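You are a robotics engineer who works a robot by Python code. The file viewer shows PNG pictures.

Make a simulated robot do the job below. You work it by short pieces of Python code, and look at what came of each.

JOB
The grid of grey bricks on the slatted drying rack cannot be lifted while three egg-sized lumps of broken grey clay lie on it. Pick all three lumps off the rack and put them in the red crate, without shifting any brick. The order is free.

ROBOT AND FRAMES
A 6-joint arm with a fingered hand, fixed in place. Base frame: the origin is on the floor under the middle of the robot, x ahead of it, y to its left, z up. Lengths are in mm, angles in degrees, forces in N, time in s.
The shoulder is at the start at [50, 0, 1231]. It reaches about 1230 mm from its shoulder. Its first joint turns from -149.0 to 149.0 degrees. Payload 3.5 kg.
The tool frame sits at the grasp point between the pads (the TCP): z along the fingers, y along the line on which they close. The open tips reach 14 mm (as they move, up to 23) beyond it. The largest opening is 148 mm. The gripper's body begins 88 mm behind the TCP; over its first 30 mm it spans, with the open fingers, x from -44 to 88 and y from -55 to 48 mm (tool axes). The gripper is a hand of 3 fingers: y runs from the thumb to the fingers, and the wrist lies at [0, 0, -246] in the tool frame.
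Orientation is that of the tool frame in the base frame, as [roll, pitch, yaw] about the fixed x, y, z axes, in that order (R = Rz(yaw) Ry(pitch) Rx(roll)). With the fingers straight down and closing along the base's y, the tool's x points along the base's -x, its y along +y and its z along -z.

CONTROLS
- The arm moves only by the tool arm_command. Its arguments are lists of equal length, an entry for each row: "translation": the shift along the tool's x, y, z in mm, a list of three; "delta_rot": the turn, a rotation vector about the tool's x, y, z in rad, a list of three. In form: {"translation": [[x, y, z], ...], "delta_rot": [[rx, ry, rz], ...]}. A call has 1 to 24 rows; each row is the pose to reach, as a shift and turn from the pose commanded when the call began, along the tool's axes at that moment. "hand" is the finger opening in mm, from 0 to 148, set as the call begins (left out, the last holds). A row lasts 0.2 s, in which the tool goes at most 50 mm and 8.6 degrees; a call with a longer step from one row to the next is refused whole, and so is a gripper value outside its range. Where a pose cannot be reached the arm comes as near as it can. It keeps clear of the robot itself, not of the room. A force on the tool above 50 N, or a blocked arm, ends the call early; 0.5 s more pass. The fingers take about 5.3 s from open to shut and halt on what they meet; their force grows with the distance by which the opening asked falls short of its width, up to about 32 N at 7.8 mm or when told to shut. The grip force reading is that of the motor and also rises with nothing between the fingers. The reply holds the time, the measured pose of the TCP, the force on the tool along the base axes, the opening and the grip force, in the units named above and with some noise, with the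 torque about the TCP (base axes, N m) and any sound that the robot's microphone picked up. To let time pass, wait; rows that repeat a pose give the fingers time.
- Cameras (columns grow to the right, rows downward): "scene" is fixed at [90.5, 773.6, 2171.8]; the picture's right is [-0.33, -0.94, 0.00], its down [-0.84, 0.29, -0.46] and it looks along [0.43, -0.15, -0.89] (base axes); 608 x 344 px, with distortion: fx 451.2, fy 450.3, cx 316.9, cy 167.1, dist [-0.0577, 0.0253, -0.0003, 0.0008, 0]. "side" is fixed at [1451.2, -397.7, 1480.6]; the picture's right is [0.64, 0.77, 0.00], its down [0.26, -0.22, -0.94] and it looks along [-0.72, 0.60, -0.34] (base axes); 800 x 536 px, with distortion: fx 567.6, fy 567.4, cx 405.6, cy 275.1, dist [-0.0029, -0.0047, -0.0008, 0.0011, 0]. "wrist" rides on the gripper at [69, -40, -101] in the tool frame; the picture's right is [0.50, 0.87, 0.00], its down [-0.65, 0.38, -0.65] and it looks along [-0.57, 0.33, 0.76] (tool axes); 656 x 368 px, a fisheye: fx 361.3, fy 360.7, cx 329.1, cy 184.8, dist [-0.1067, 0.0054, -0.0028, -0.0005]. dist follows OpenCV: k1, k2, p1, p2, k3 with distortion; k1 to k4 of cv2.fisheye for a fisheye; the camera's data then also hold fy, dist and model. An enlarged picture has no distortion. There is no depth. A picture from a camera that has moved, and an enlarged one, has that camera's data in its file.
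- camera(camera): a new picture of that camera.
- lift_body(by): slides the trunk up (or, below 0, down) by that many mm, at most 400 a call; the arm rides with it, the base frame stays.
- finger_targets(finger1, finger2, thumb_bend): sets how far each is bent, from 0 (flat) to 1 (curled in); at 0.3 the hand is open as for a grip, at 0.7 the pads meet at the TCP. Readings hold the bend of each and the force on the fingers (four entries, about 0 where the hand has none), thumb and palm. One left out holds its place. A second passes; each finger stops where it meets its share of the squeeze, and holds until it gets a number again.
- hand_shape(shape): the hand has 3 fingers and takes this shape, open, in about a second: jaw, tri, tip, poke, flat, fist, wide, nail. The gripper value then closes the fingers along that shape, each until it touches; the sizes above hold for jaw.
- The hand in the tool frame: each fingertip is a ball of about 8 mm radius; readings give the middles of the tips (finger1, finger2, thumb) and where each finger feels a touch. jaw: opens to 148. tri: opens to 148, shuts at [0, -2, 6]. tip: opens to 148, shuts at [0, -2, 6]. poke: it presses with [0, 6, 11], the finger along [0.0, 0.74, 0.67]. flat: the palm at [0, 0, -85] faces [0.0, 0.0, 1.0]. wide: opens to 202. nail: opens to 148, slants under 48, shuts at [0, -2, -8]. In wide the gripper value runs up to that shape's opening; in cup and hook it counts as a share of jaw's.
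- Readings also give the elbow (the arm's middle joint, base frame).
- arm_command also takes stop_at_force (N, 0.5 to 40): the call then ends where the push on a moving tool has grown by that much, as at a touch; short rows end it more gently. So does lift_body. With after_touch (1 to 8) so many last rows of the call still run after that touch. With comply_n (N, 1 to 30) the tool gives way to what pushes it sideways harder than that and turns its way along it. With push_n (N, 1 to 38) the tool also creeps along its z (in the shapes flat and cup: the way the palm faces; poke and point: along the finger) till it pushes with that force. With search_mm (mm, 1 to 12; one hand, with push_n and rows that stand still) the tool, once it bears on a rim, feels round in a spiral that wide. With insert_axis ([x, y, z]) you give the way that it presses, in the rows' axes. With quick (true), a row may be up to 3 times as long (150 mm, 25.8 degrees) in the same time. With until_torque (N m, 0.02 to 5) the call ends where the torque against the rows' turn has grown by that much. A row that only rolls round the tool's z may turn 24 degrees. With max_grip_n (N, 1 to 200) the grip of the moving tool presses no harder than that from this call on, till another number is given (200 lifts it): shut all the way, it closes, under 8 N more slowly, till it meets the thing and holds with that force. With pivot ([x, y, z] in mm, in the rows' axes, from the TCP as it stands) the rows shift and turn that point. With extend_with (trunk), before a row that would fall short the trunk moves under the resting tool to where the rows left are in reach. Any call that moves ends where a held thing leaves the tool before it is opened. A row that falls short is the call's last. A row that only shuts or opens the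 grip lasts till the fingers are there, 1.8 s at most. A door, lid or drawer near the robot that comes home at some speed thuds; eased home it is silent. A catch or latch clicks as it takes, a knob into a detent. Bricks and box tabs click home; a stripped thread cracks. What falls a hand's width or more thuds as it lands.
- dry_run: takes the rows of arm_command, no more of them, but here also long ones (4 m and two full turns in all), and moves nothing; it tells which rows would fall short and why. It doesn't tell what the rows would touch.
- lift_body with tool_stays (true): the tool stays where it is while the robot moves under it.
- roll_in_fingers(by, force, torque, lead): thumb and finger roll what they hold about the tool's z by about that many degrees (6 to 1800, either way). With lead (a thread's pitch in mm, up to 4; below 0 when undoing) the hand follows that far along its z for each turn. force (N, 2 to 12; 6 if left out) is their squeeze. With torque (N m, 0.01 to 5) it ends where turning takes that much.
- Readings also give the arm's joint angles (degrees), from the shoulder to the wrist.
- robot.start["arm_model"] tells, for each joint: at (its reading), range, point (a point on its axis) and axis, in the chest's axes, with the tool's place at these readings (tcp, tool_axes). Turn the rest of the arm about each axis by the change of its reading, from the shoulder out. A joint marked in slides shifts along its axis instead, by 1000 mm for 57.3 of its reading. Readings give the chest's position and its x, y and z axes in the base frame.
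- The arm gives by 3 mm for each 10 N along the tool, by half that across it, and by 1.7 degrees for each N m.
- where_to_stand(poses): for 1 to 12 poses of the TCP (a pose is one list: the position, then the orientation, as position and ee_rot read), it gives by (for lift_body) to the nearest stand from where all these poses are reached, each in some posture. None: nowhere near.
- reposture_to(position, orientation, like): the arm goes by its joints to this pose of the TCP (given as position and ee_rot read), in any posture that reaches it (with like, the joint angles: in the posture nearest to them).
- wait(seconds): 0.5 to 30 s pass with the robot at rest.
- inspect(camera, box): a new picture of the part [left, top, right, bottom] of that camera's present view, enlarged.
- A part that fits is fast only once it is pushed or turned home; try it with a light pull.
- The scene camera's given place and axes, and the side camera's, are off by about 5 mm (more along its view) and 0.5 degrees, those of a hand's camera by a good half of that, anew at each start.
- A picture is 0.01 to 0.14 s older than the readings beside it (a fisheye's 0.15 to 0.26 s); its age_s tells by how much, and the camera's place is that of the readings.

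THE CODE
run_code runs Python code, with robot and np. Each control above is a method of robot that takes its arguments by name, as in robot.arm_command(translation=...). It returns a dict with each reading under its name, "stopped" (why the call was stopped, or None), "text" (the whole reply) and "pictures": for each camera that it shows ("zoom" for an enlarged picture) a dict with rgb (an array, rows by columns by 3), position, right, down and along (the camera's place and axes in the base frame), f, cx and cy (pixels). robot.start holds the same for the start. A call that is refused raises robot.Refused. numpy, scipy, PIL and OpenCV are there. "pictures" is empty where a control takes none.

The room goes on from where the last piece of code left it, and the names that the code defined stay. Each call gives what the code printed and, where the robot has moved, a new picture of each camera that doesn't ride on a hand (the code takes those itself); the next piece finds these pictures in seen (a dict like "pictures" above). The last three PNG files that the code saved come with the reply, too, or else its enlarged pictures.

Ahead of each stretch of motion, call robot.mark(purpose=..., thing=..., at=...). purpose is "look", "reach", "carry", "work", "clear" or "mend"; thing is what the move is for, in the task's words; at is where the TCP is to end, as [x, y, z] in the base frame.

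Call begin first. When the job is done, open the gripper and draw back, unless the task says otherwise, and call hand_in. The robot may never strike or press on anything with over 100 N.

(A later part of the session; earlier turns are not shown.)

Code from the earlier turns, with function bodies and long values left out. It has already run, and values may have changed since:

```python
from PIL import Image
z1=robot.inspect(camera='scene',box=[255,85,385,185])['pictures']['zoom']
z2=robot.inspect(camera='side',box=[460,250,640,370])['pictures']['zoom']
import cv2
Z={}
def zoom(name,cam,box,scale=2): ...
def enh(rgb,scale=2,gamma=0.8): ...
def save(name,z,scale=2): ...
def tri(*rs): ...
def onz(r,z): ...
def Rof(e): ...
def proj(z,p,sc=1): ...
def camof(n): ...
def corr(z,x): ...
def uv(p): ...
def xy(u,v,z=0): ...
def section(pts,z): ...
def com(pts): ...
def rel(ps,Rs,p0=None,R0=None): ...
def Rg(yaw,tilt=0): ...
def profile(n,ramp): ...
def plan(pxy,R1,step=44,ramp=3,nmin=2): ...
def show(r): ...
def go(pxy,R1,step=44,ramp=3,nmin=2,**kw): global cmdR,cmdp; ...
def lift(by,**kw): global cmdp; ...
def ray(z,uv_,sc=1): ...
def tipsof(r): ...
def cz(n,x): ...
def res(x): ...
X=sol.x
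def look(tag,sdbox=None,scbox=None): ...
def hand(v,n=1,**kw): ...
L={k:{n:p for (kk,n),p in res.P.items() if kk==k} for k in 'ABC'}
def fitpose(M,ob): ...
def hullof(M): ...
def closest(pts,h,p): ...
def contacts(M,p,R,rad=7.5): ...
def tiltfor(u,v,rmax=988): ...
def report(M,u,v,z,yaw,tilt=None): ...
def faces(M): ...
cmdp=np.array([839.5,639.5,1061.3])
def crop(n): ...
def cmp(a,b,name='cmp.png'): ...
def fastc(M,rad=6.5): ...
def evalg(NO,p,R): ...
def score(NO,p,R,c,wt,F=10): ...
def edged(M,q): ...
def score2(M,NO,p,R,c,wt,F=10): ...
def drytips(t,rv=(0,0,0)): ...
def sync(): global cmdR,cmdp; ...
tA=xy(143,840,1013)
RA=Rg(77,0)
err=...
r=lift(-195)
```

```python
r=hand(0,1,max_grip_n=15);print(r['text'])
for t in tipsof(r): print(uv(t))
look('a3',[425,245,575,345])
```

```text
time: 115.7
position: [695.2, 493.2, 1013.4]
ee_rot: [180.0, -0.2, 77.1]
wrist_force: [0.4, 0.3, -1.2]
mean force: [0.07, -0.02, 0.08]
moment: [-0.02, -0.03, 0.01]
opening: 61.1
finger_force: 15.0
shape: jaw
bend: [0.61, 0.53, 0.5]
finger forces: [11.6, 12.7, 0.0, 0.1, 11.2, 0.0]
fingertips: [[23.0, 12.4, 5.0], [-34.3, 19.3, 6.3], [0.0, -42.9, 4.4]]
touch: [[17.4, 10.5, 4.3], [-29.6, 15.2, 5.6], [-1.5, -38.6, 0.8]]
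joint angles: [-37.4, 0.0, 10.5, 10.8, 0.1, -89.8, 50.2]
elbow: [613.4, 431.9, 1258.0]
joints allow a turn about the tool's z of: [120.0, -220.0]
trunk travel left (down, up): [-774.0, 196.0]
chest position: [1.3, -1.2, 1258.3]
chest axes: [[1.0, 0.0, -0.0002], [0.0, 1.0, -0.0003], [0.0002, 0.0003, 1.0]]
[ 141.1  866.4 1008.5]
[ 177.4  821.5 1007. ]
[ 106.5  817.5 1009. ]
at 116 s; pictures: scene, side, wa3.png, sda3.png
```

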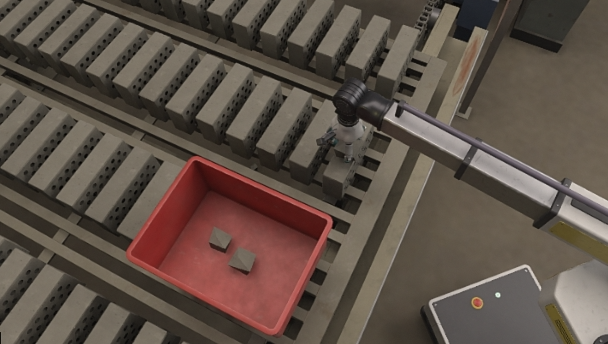

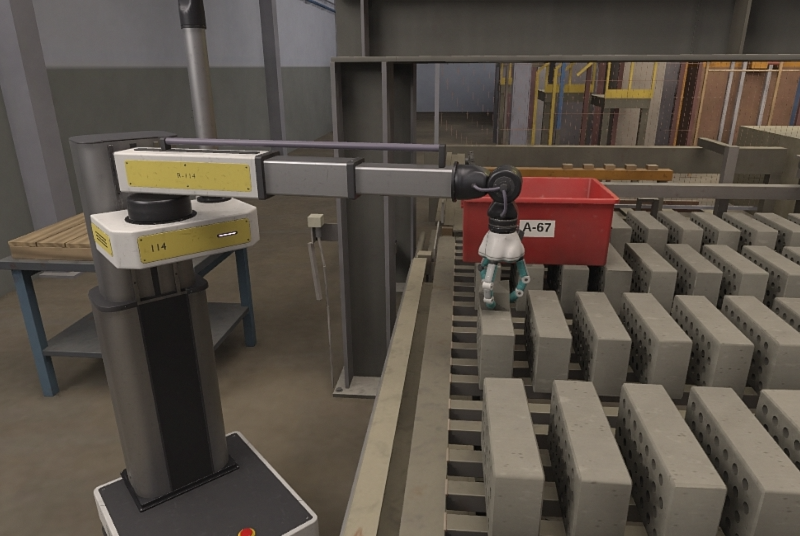

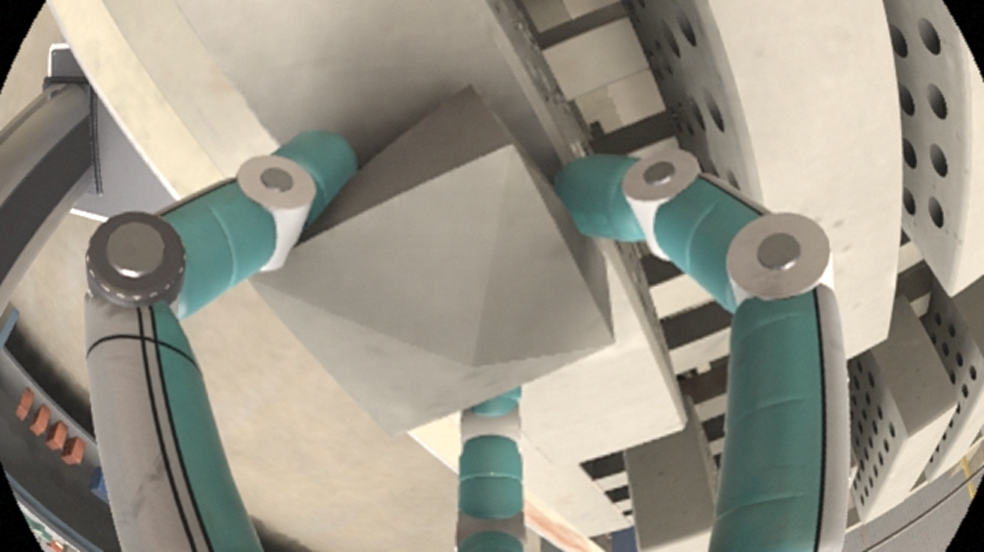

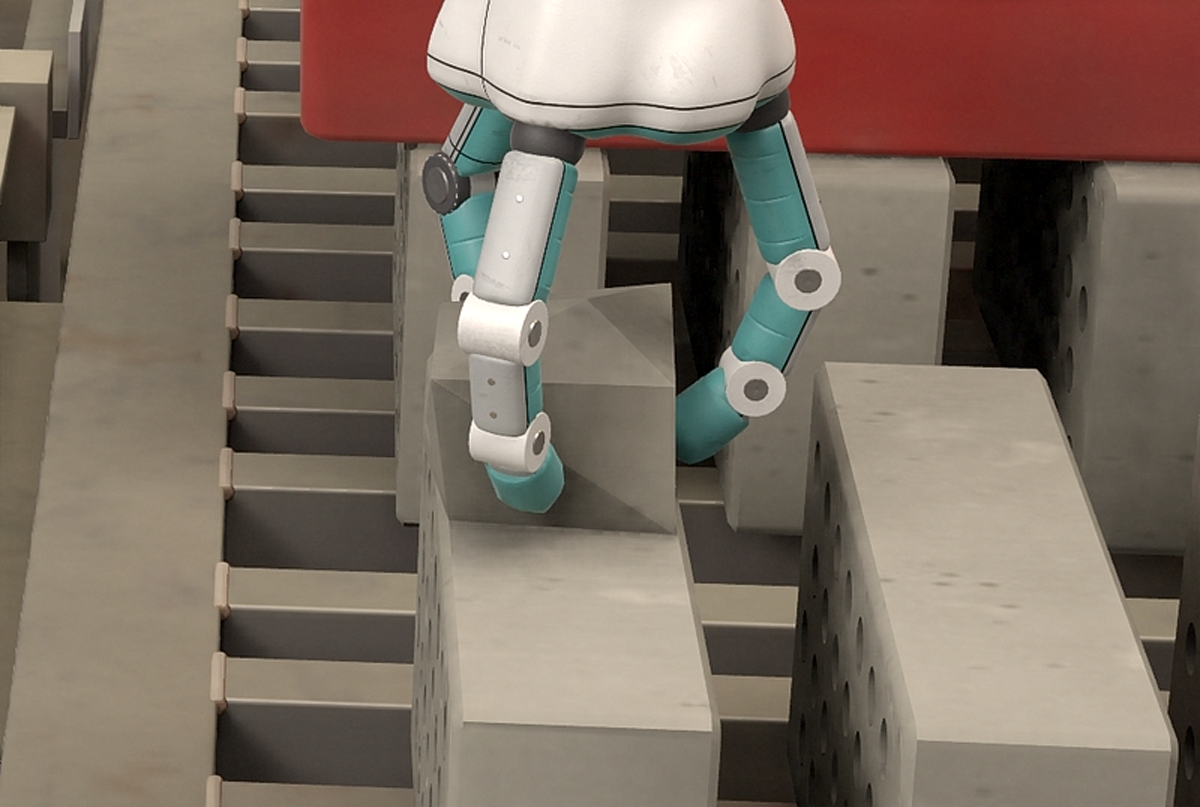

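```python
dA=xy(-232,841,1017)
robot.mark(purpose='carry',thing='near lump of broken grey clay',at=dA.tolist())
r=lift(195,stop_at_force=12);show(r)
look('a4',[420,140,610,267])
cmp('wa3','wa4')
```

```text
stopped None; time 128.3; position [696.0, 494.8, 1208.4]; ee_rot [180.0, -0.2, 77.1]; wrist_force [0.7, -0.6, -2.7]; moment [0.0, 0.0, -0.02]; opening 59.2; finger_force 14.4; bend [0.6, 0.53, 0.51]; finger forces [10.5, 14.5, 0.0, 0.0, 9.6, 0.0]; fingertips [[21.5, 15.0, 6.7], [-33.0, 21.2, 5.5], [-0.2, -40.6, 4.8]]; trunk travel left (down, up) [-969.0, 1.0];
at 128 s; pictures: scene, side, wa4.png, sda4.png, cmp.png
```

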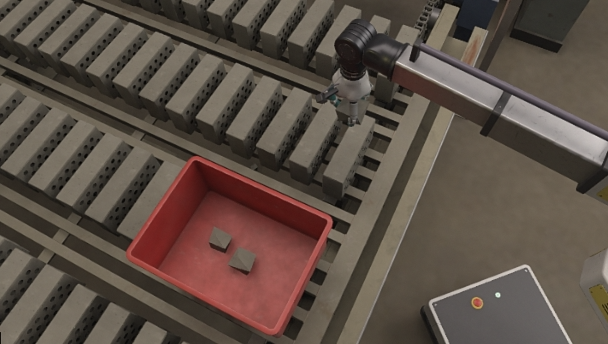

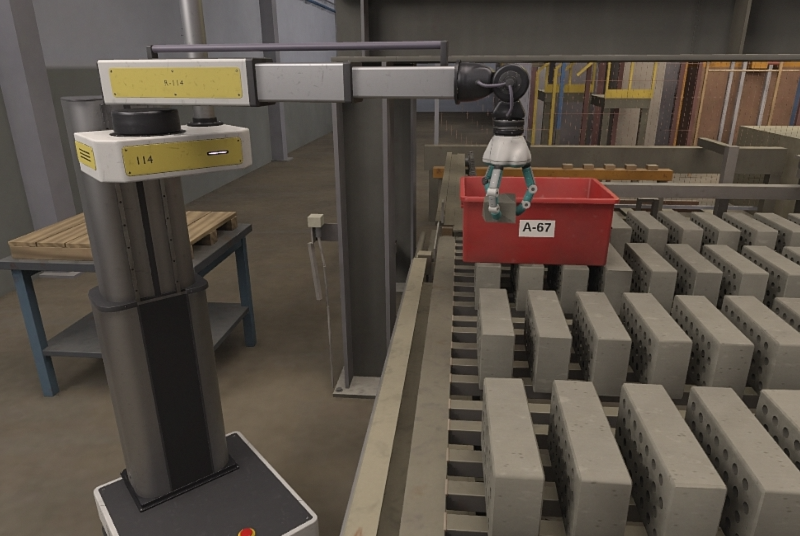

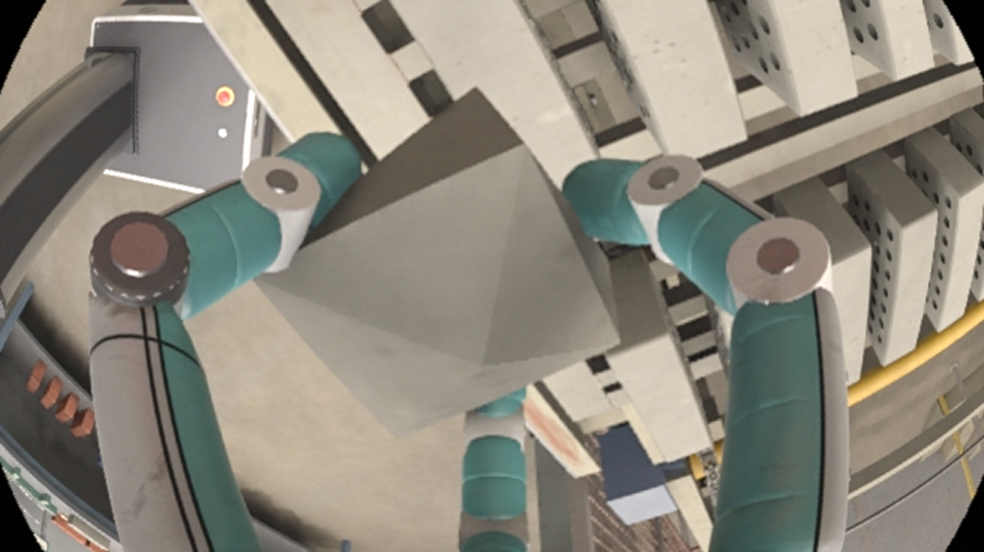

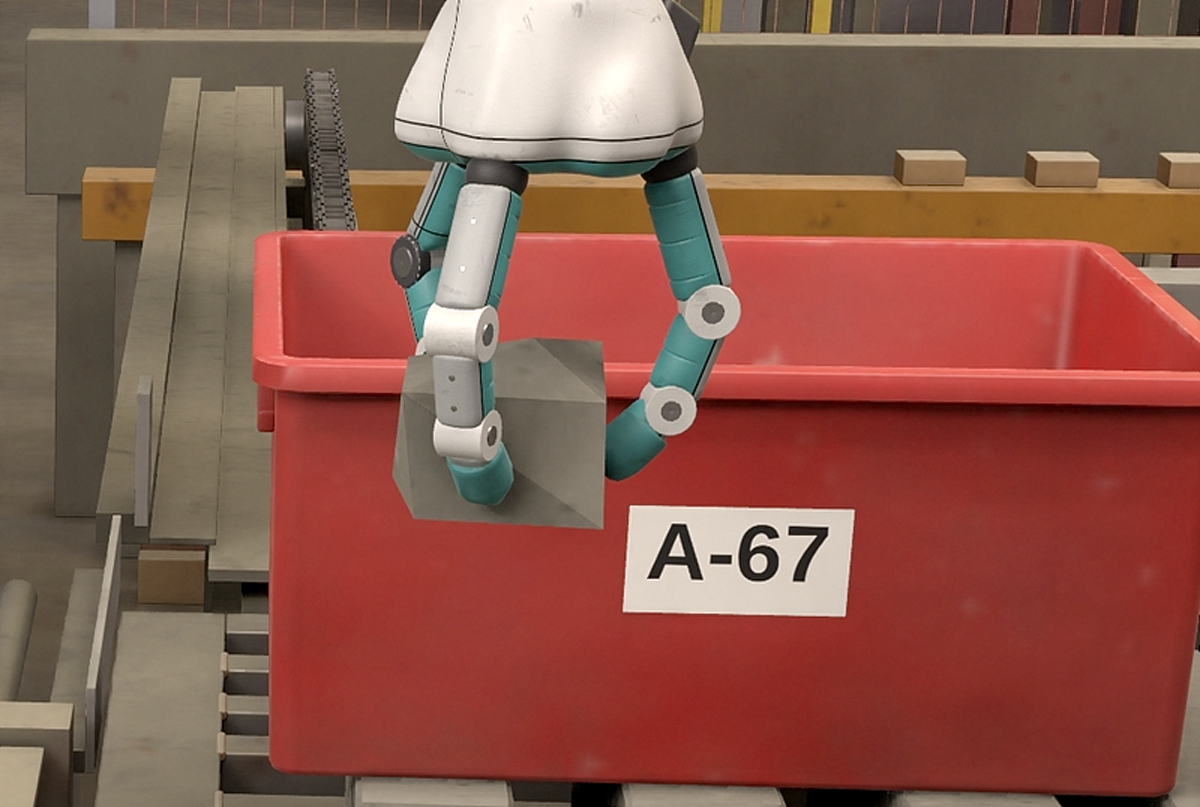

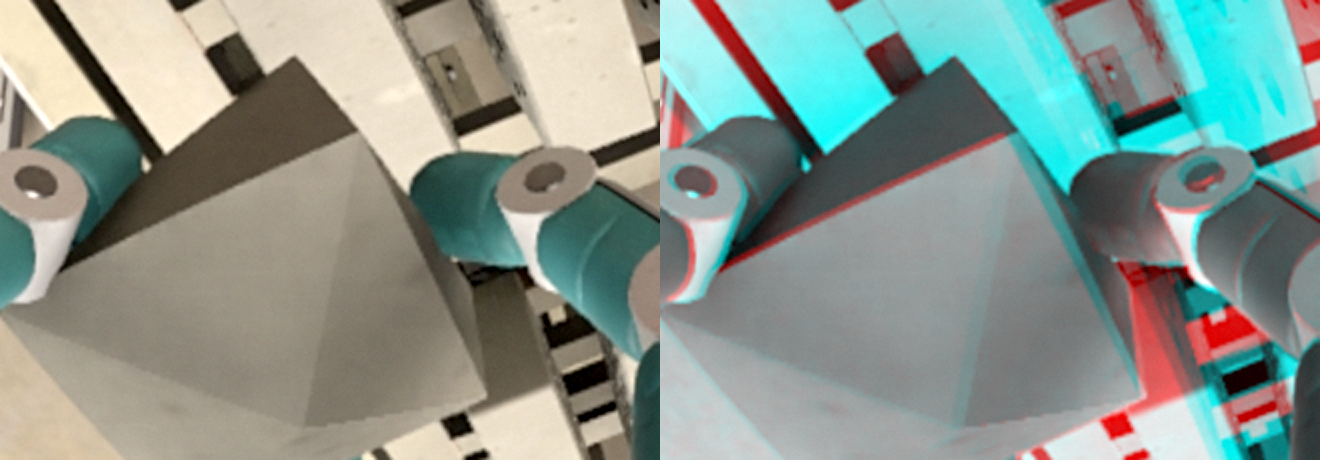

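```python
LA2=fitpose(L['A'],[('nr','sda4',1.5,(606,402)),('nl','sda4',1.5,(403,393)),('fr','sda4',1.5,(603,341)),('bnl','sda4',1.5,(412,518)),('bnr','sda4',1.5,(603,529)),('bfl','sda4',1.5,(392,475)),
 ('fr','wa4',1.5,(524,144)),('nr','wa4',1.5,(620,344)),('nl','wa4',1.5,(397,438)),('bfr','wa4',1.5,(476,88))])
low=min(p[2] for p in LA2.values());print('lowest',low);assert low>1180
print('B in crate',[uv(onz(ray(cz('wb7',X),a,1.5),zz)) for a,zz in (((434,68),1022),((516,111),1030))])
sync()
r=go(dA,RA,step=34,ramp=5);show(r);print(uv(cmdp),uv(np.array(r['position'])))
look('a5',[400,70,620,217],[160,160,380,320])
```

```text
shift [  2.1  -0.4 196.6] turn [-1.6  2.1  1.9] rms 0.5585500067427811
lowest 1184.6052468798835
B in crate [array([-257.4,  909.8, 1022. ]), array([-259.2,  961.3, 1030. ])]
sync [-0.   0.1  0. ] [-0.0, -0.0, -0.0]
stopped None; time 132.0; position [430.3, 758.8, 1208.9]; ee_rot [180.0, -0.2, 77.1]; wrist_force [-0.6, -0.1, -3.1]; moment [0.05, -0.01, 0.01]; opening 60.1; finger_force 15.2; bend [0.6, 0.53, 0.51]; finger forces [9.7, 14.6, 0.0, 0.0, 9.9, 0.0]; fingertips [[21.5, 15.0, 6.7], [-33.0, 21.2, 5.5], [-0.2, -40.6, 4.8]]; trunk travel left (down, up) [-969.0, 1.0]; 
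[-232.  841. 1208.] [-232.3  840.8 1208.9]
at 132 s; pictures: scene, side, wa5.png, sda5.png, sca5.png
```

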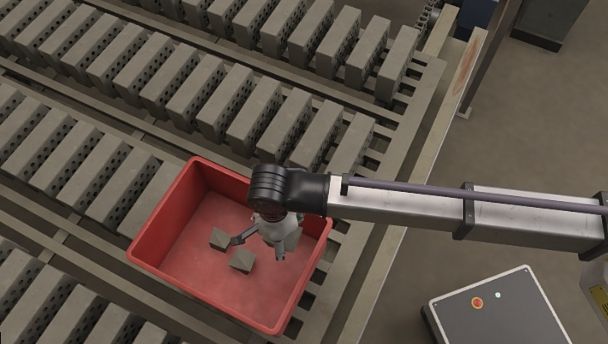

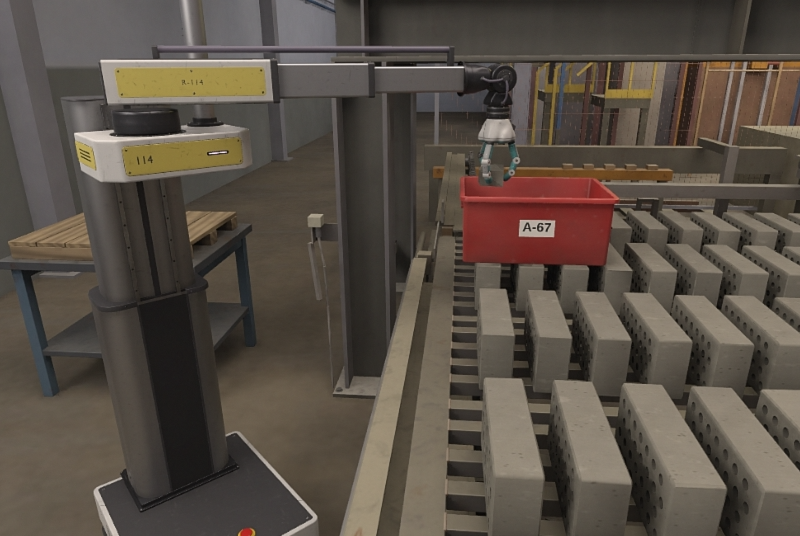

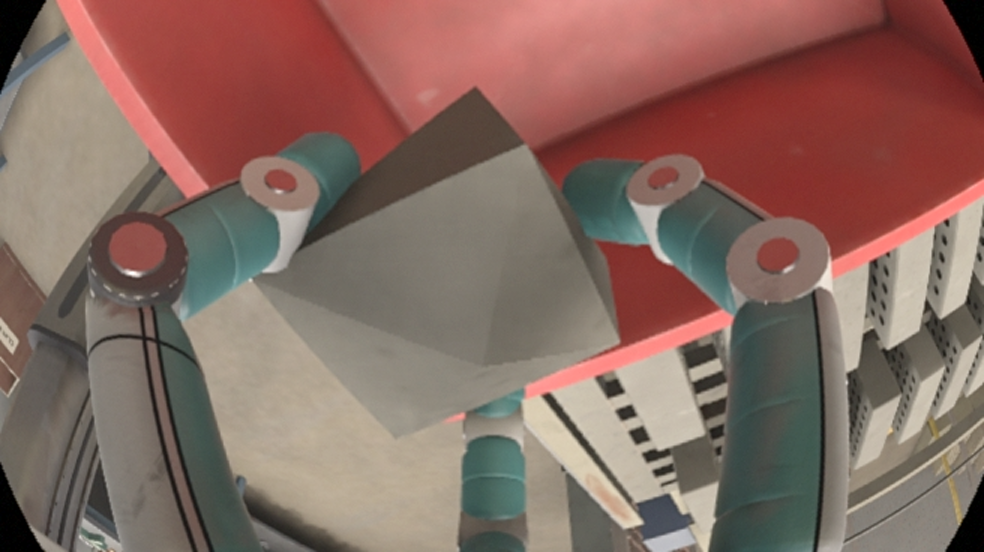

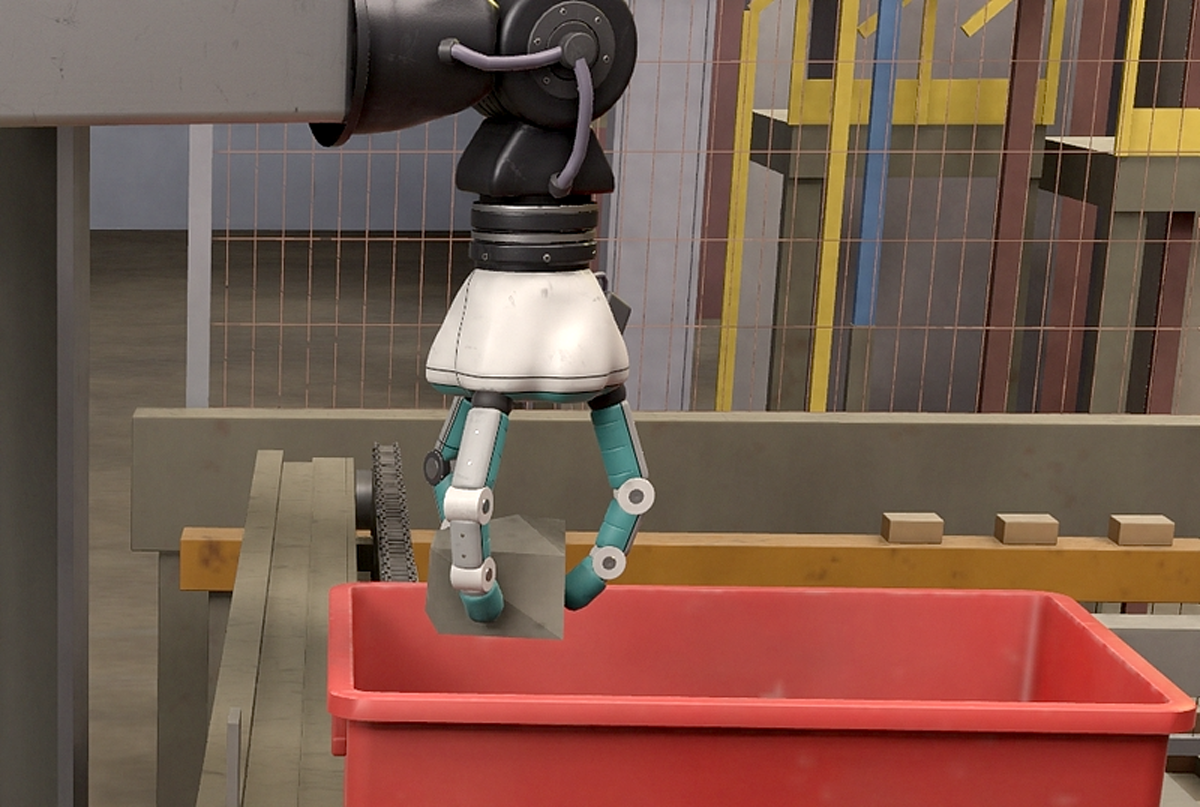

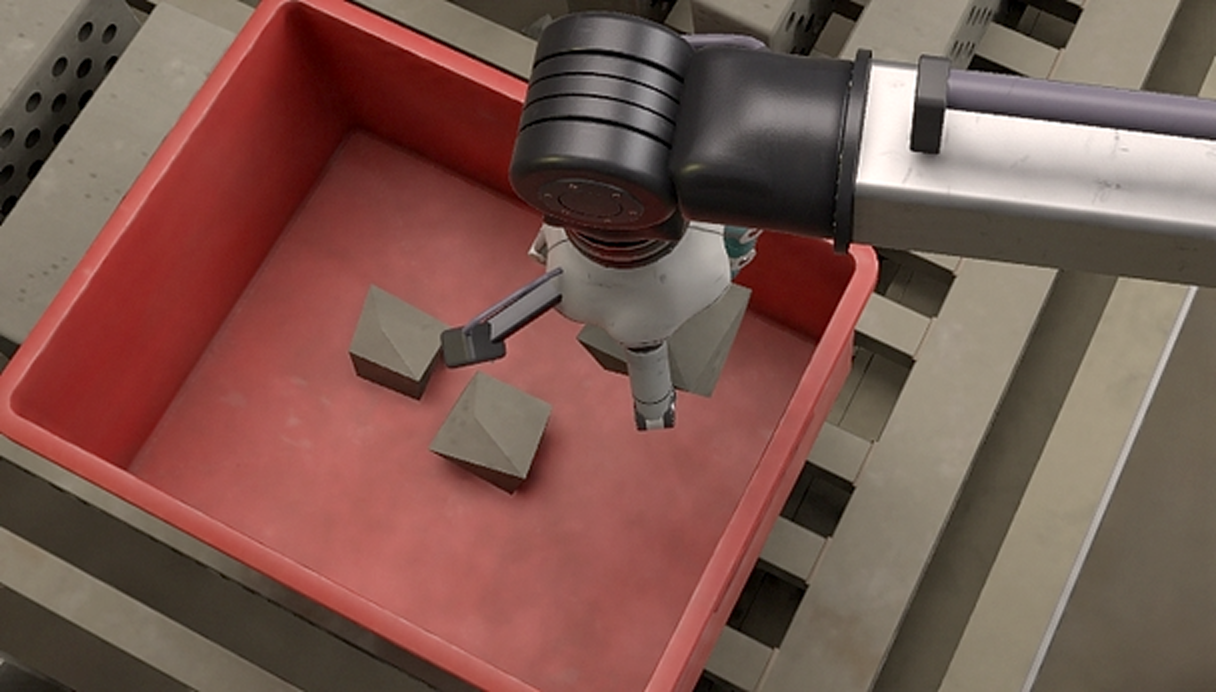

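```python
r=lift(-192.5,stop_at_force=5);show(r)
look('a6',None,[160,160,380,320])
```

```text
stopped None; time 144.5; position [431.5, 759.4, 1018.0]; ee_rot [180.0, -0.2, 77.1]; wrist_force [-0.1, 0.2, -1.7]; moment [0.01, -0.02, -0.04]; opening 60.1; finger_force 15.3; bend [0.6, 0.53, 0.51]; finger forces [10.1, 14.4, 0.0, 0.1, 9.2, 0.0]; fingertips [[21.5, 15.0, 6.7], [-32.5, 20.5, 4.2], [0.4, -41.7, 4.9]]; trunk travel left (down, up) [-776.0, 194.0];
at 145 s; pictures: scene, side, wa6.png, sca6.png
```

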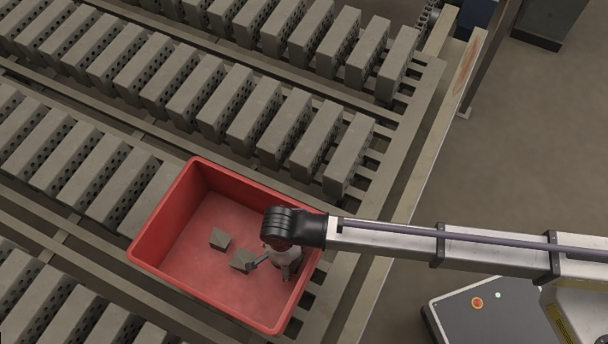

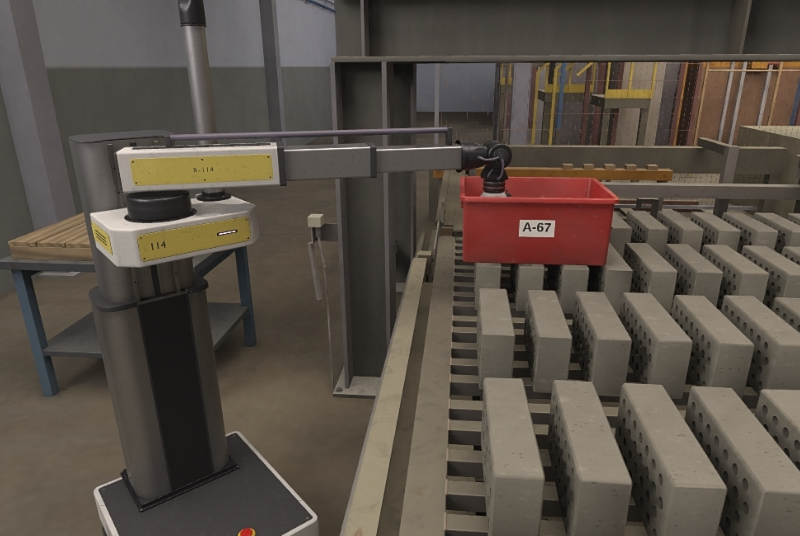

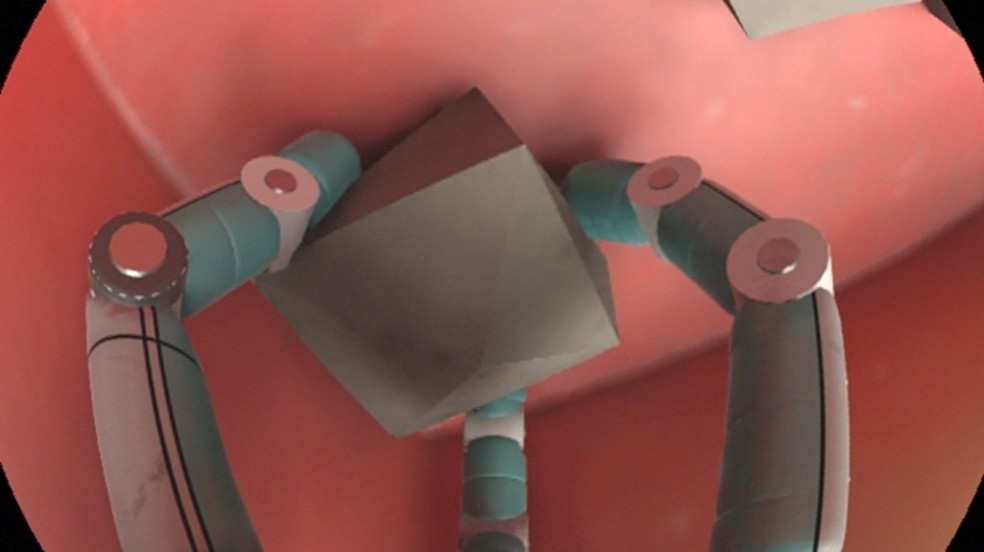

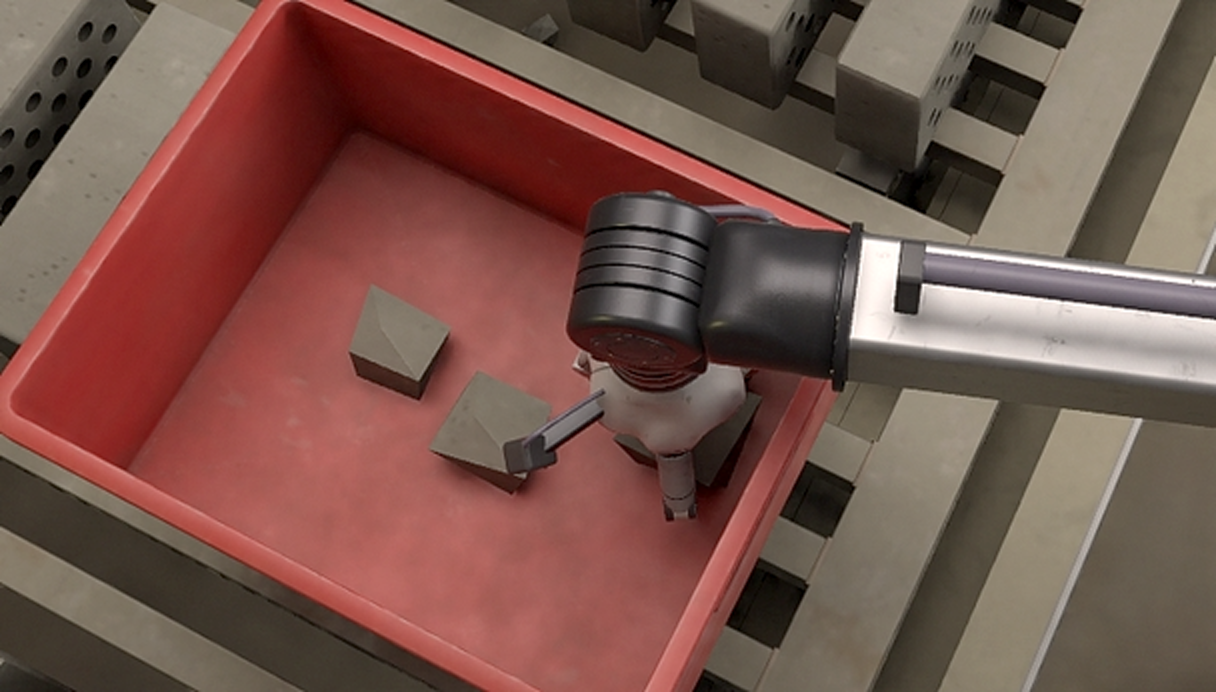

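```python
robot.mark(purpose='clear',thing='near lump of broken grey clay',at=[cmdp[0],cmdp[1],1208.0])
r=hand(102,1);show(r)
assert r['opening']>95 and max(r['finger forces'])<1.5
r=lift(192.5);show(r)
look('a7',None,[160,160,380,320])
```

```text
stopped None; time 146.5; position [431.1, 759.2, 1014.4]; ee_rot [-179.9, -0.2, 77.1]; wrist_force [0.4, -0.9, -0.2]; moment [0.0, -0.01, 0.02]; opening 103.0; finger_force 0.1; bend [0.43, 0.43, 0.42]; finger forces [0.1, 0.1, 0.1, 0.0, 0.0, 0.0]; fingertips [[50.7, 28.9, 6.1], [-51.8, 28.3, 5.0], [0.6, -60.0, 6.3]]; trunk travel left (down, up) [-776.0, 194.0]; 
stopped None; time 149.2; position [431.7, 758.6, 1208.2]; ee_rot [-179.9, -0.2, 77.1]; wrist_force [-0.3, -0.1, -1.0]; moment [0.0, 0.0, 0.01]; opening 102.5; finger_force 0.1; bend [0.43, 0.43, 0.42]; finger forces [0.1, 0.1, 0.1, 0.0, 0.0, 0.1]; fingertips [[50.7, 28.9, 6.1], [-51.8, 28.3, 5.0], [-0.5, -58.7, 6.4]]; trunk travel left (down, up) [-969.0, 1.0];
at 149 s; pictures: scene, side, wa7.png, sca7.png
```

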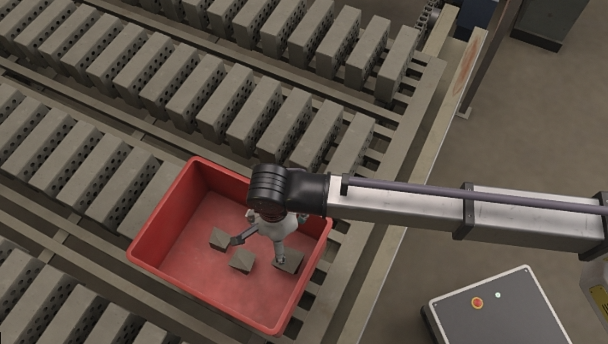

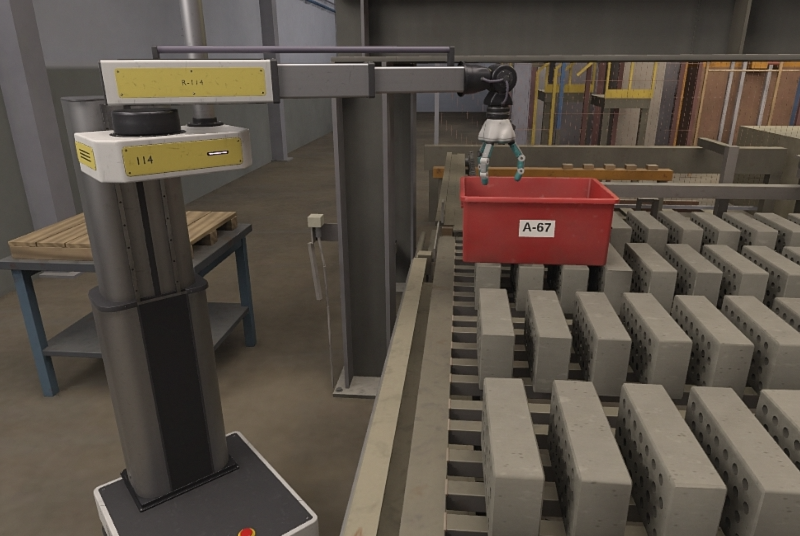

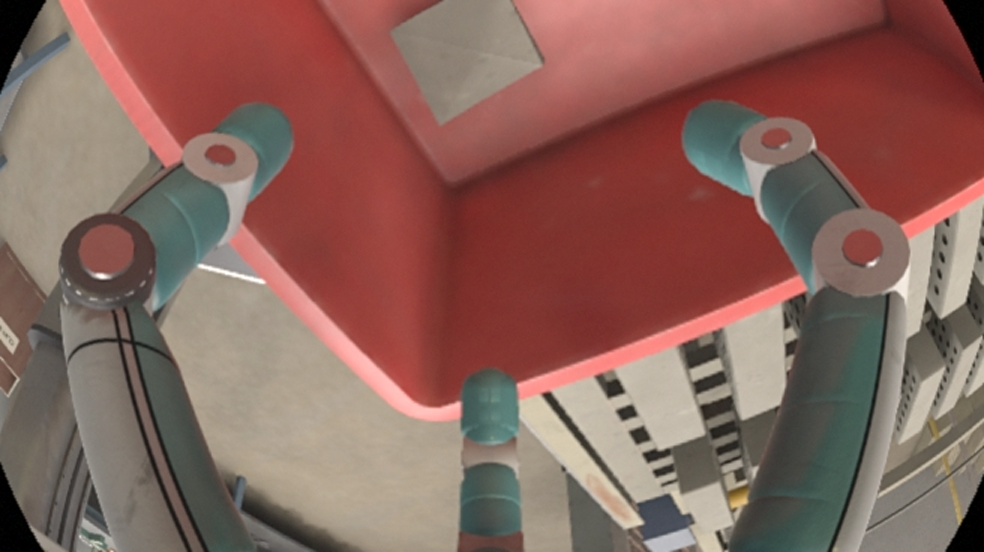

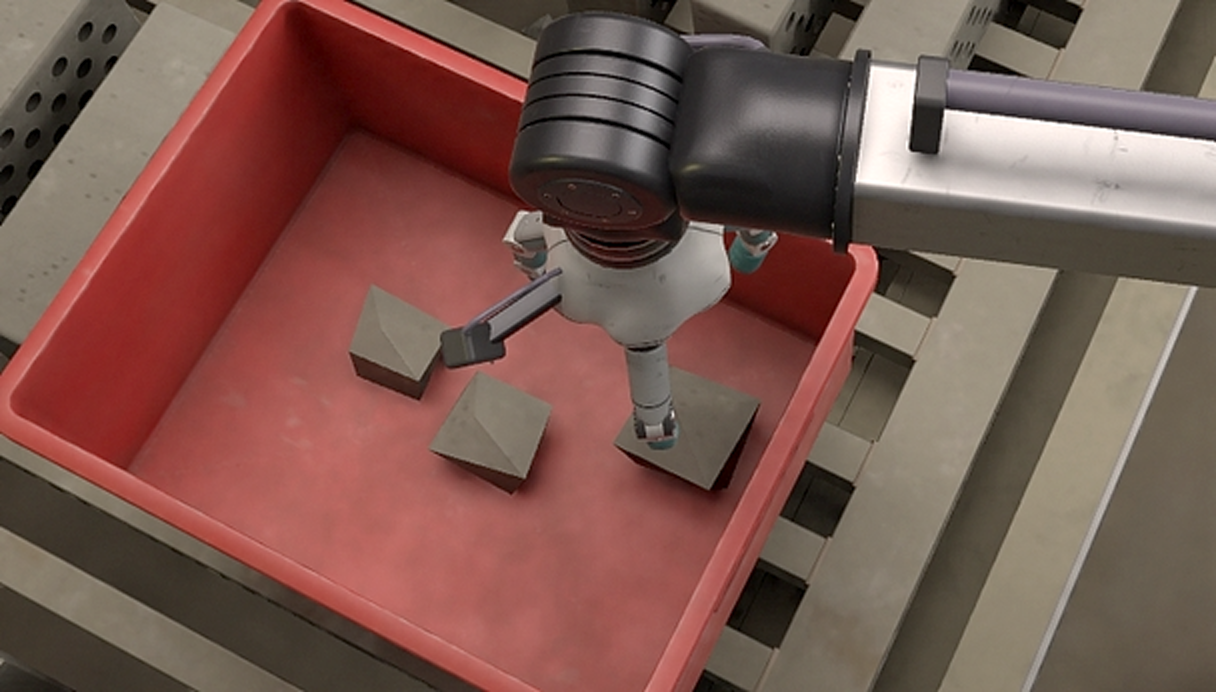

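```python
sync()
home=np.array([50,0,0])+(cmdp-[50,0,0])*[.69,.69,1]
robot.mark(purpose='clear',thing='red crate',at=home.tolist())
r=go(home,RA,hand=148);show(r)
g=lambda x:cv2.cvtColor(x,cv2.COLOR_RGB2GRAY)
rows=[]
for old,cam,box in ((z1,'scene',[255,85,385,185]),(Z['sc3'],'scene',[80,145,420,340])):
    z=robot.inspect(camera=cam,box=box)['pictures']['zoom']
    rows.append(np.hstack([enh(z['rgb'],1),enh(np.dstack([g(old['rgb']),g(z['rgb']),g(z['rgb'])]),1)]))
Image.fromarray(np.vstack(rows)).save('fin_scene.png')
z=robot.inspect(camera='side',box=[460,250,640,370])['pictures']['zoom']
Image.fromarray(enh(np.dstack([g(z2['rgb']),g(z['rgb']),g(z['rgb'])]),1.5)).save('fin_side.png')
```

```text
sync [0.2 0.2 0. ] [-0.0, -0.0, -0.01]
stopped None; time 151.4; position [313.2, 524.2, 1207.6]; ee_rot [180.0, -0.3, 77.1]; wrist_force [0.2, 0.1, 0.8]; moment [0.01, -0.06, -0.01]; opening 148.1; finger_force 0.0; bend [0.3, 0.3, 0.3]; finger forces [0.0, 0.1, 0.1, 0.0, 0.0, 0.1]; fingertips [[71.7, 41.2, 6.1], [-70.6, 40.9, 5.7], [-0.8, -81.8, 6.0]]; trunk travel left (down, up) [-969.0, 1.0];
at 151 s; pictures: scene, side, fin_scene.png, fin_side.png
```

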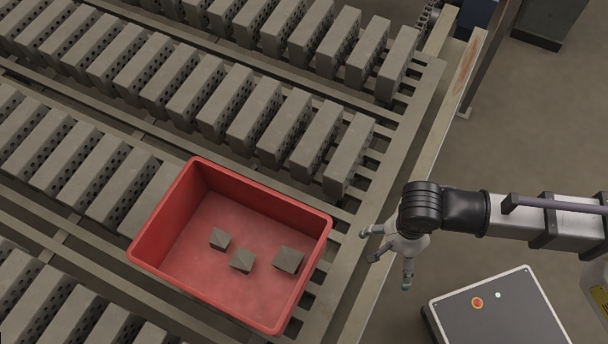

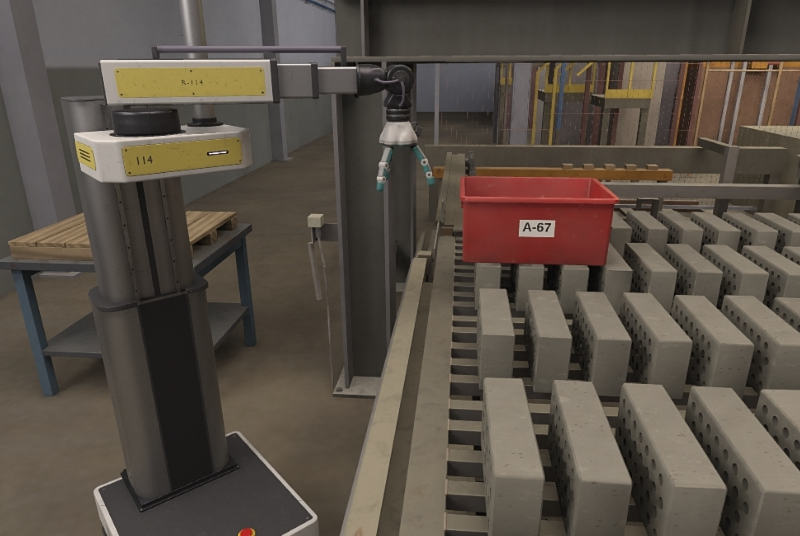

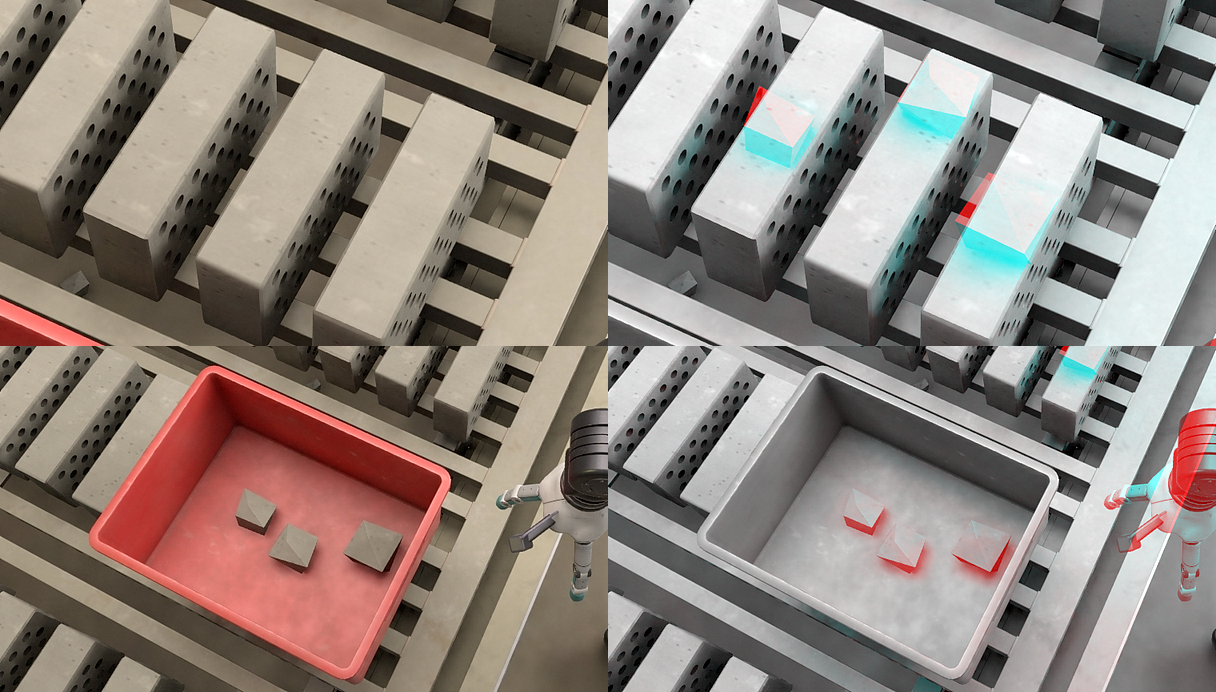

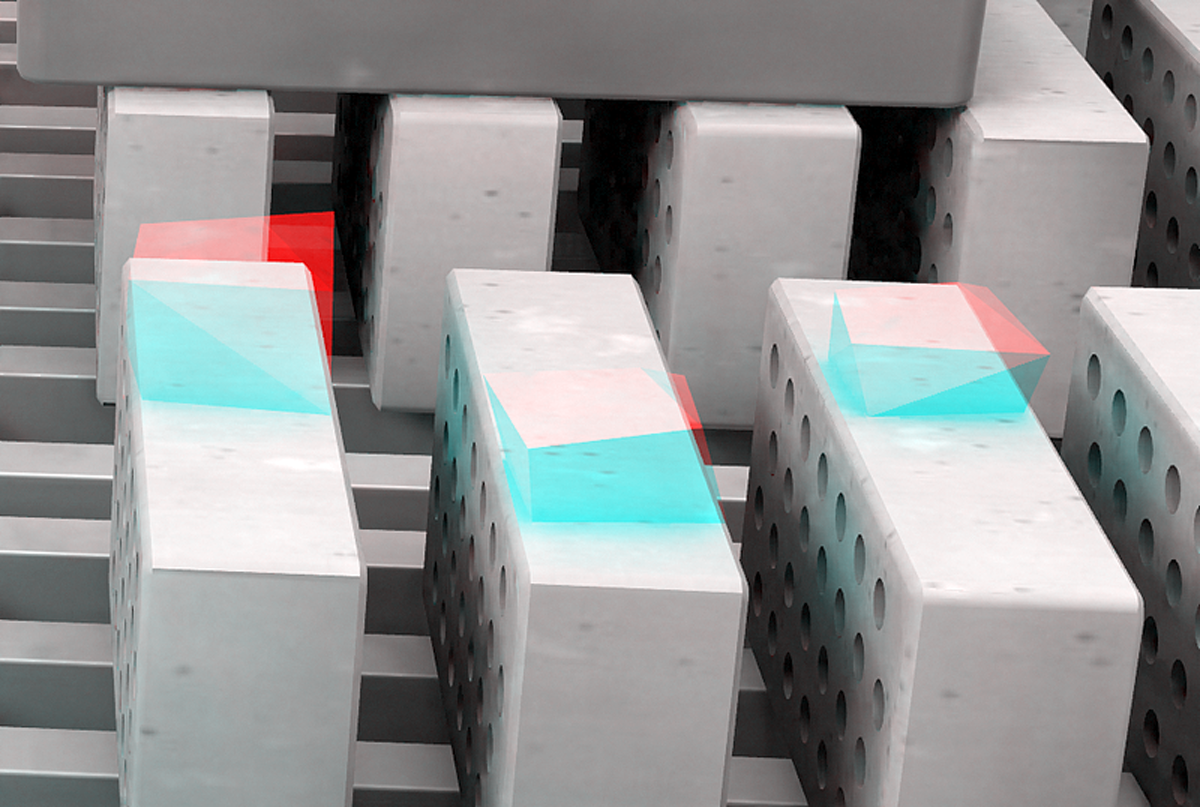

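Request:
hand_in()

```text
Handed in.
```

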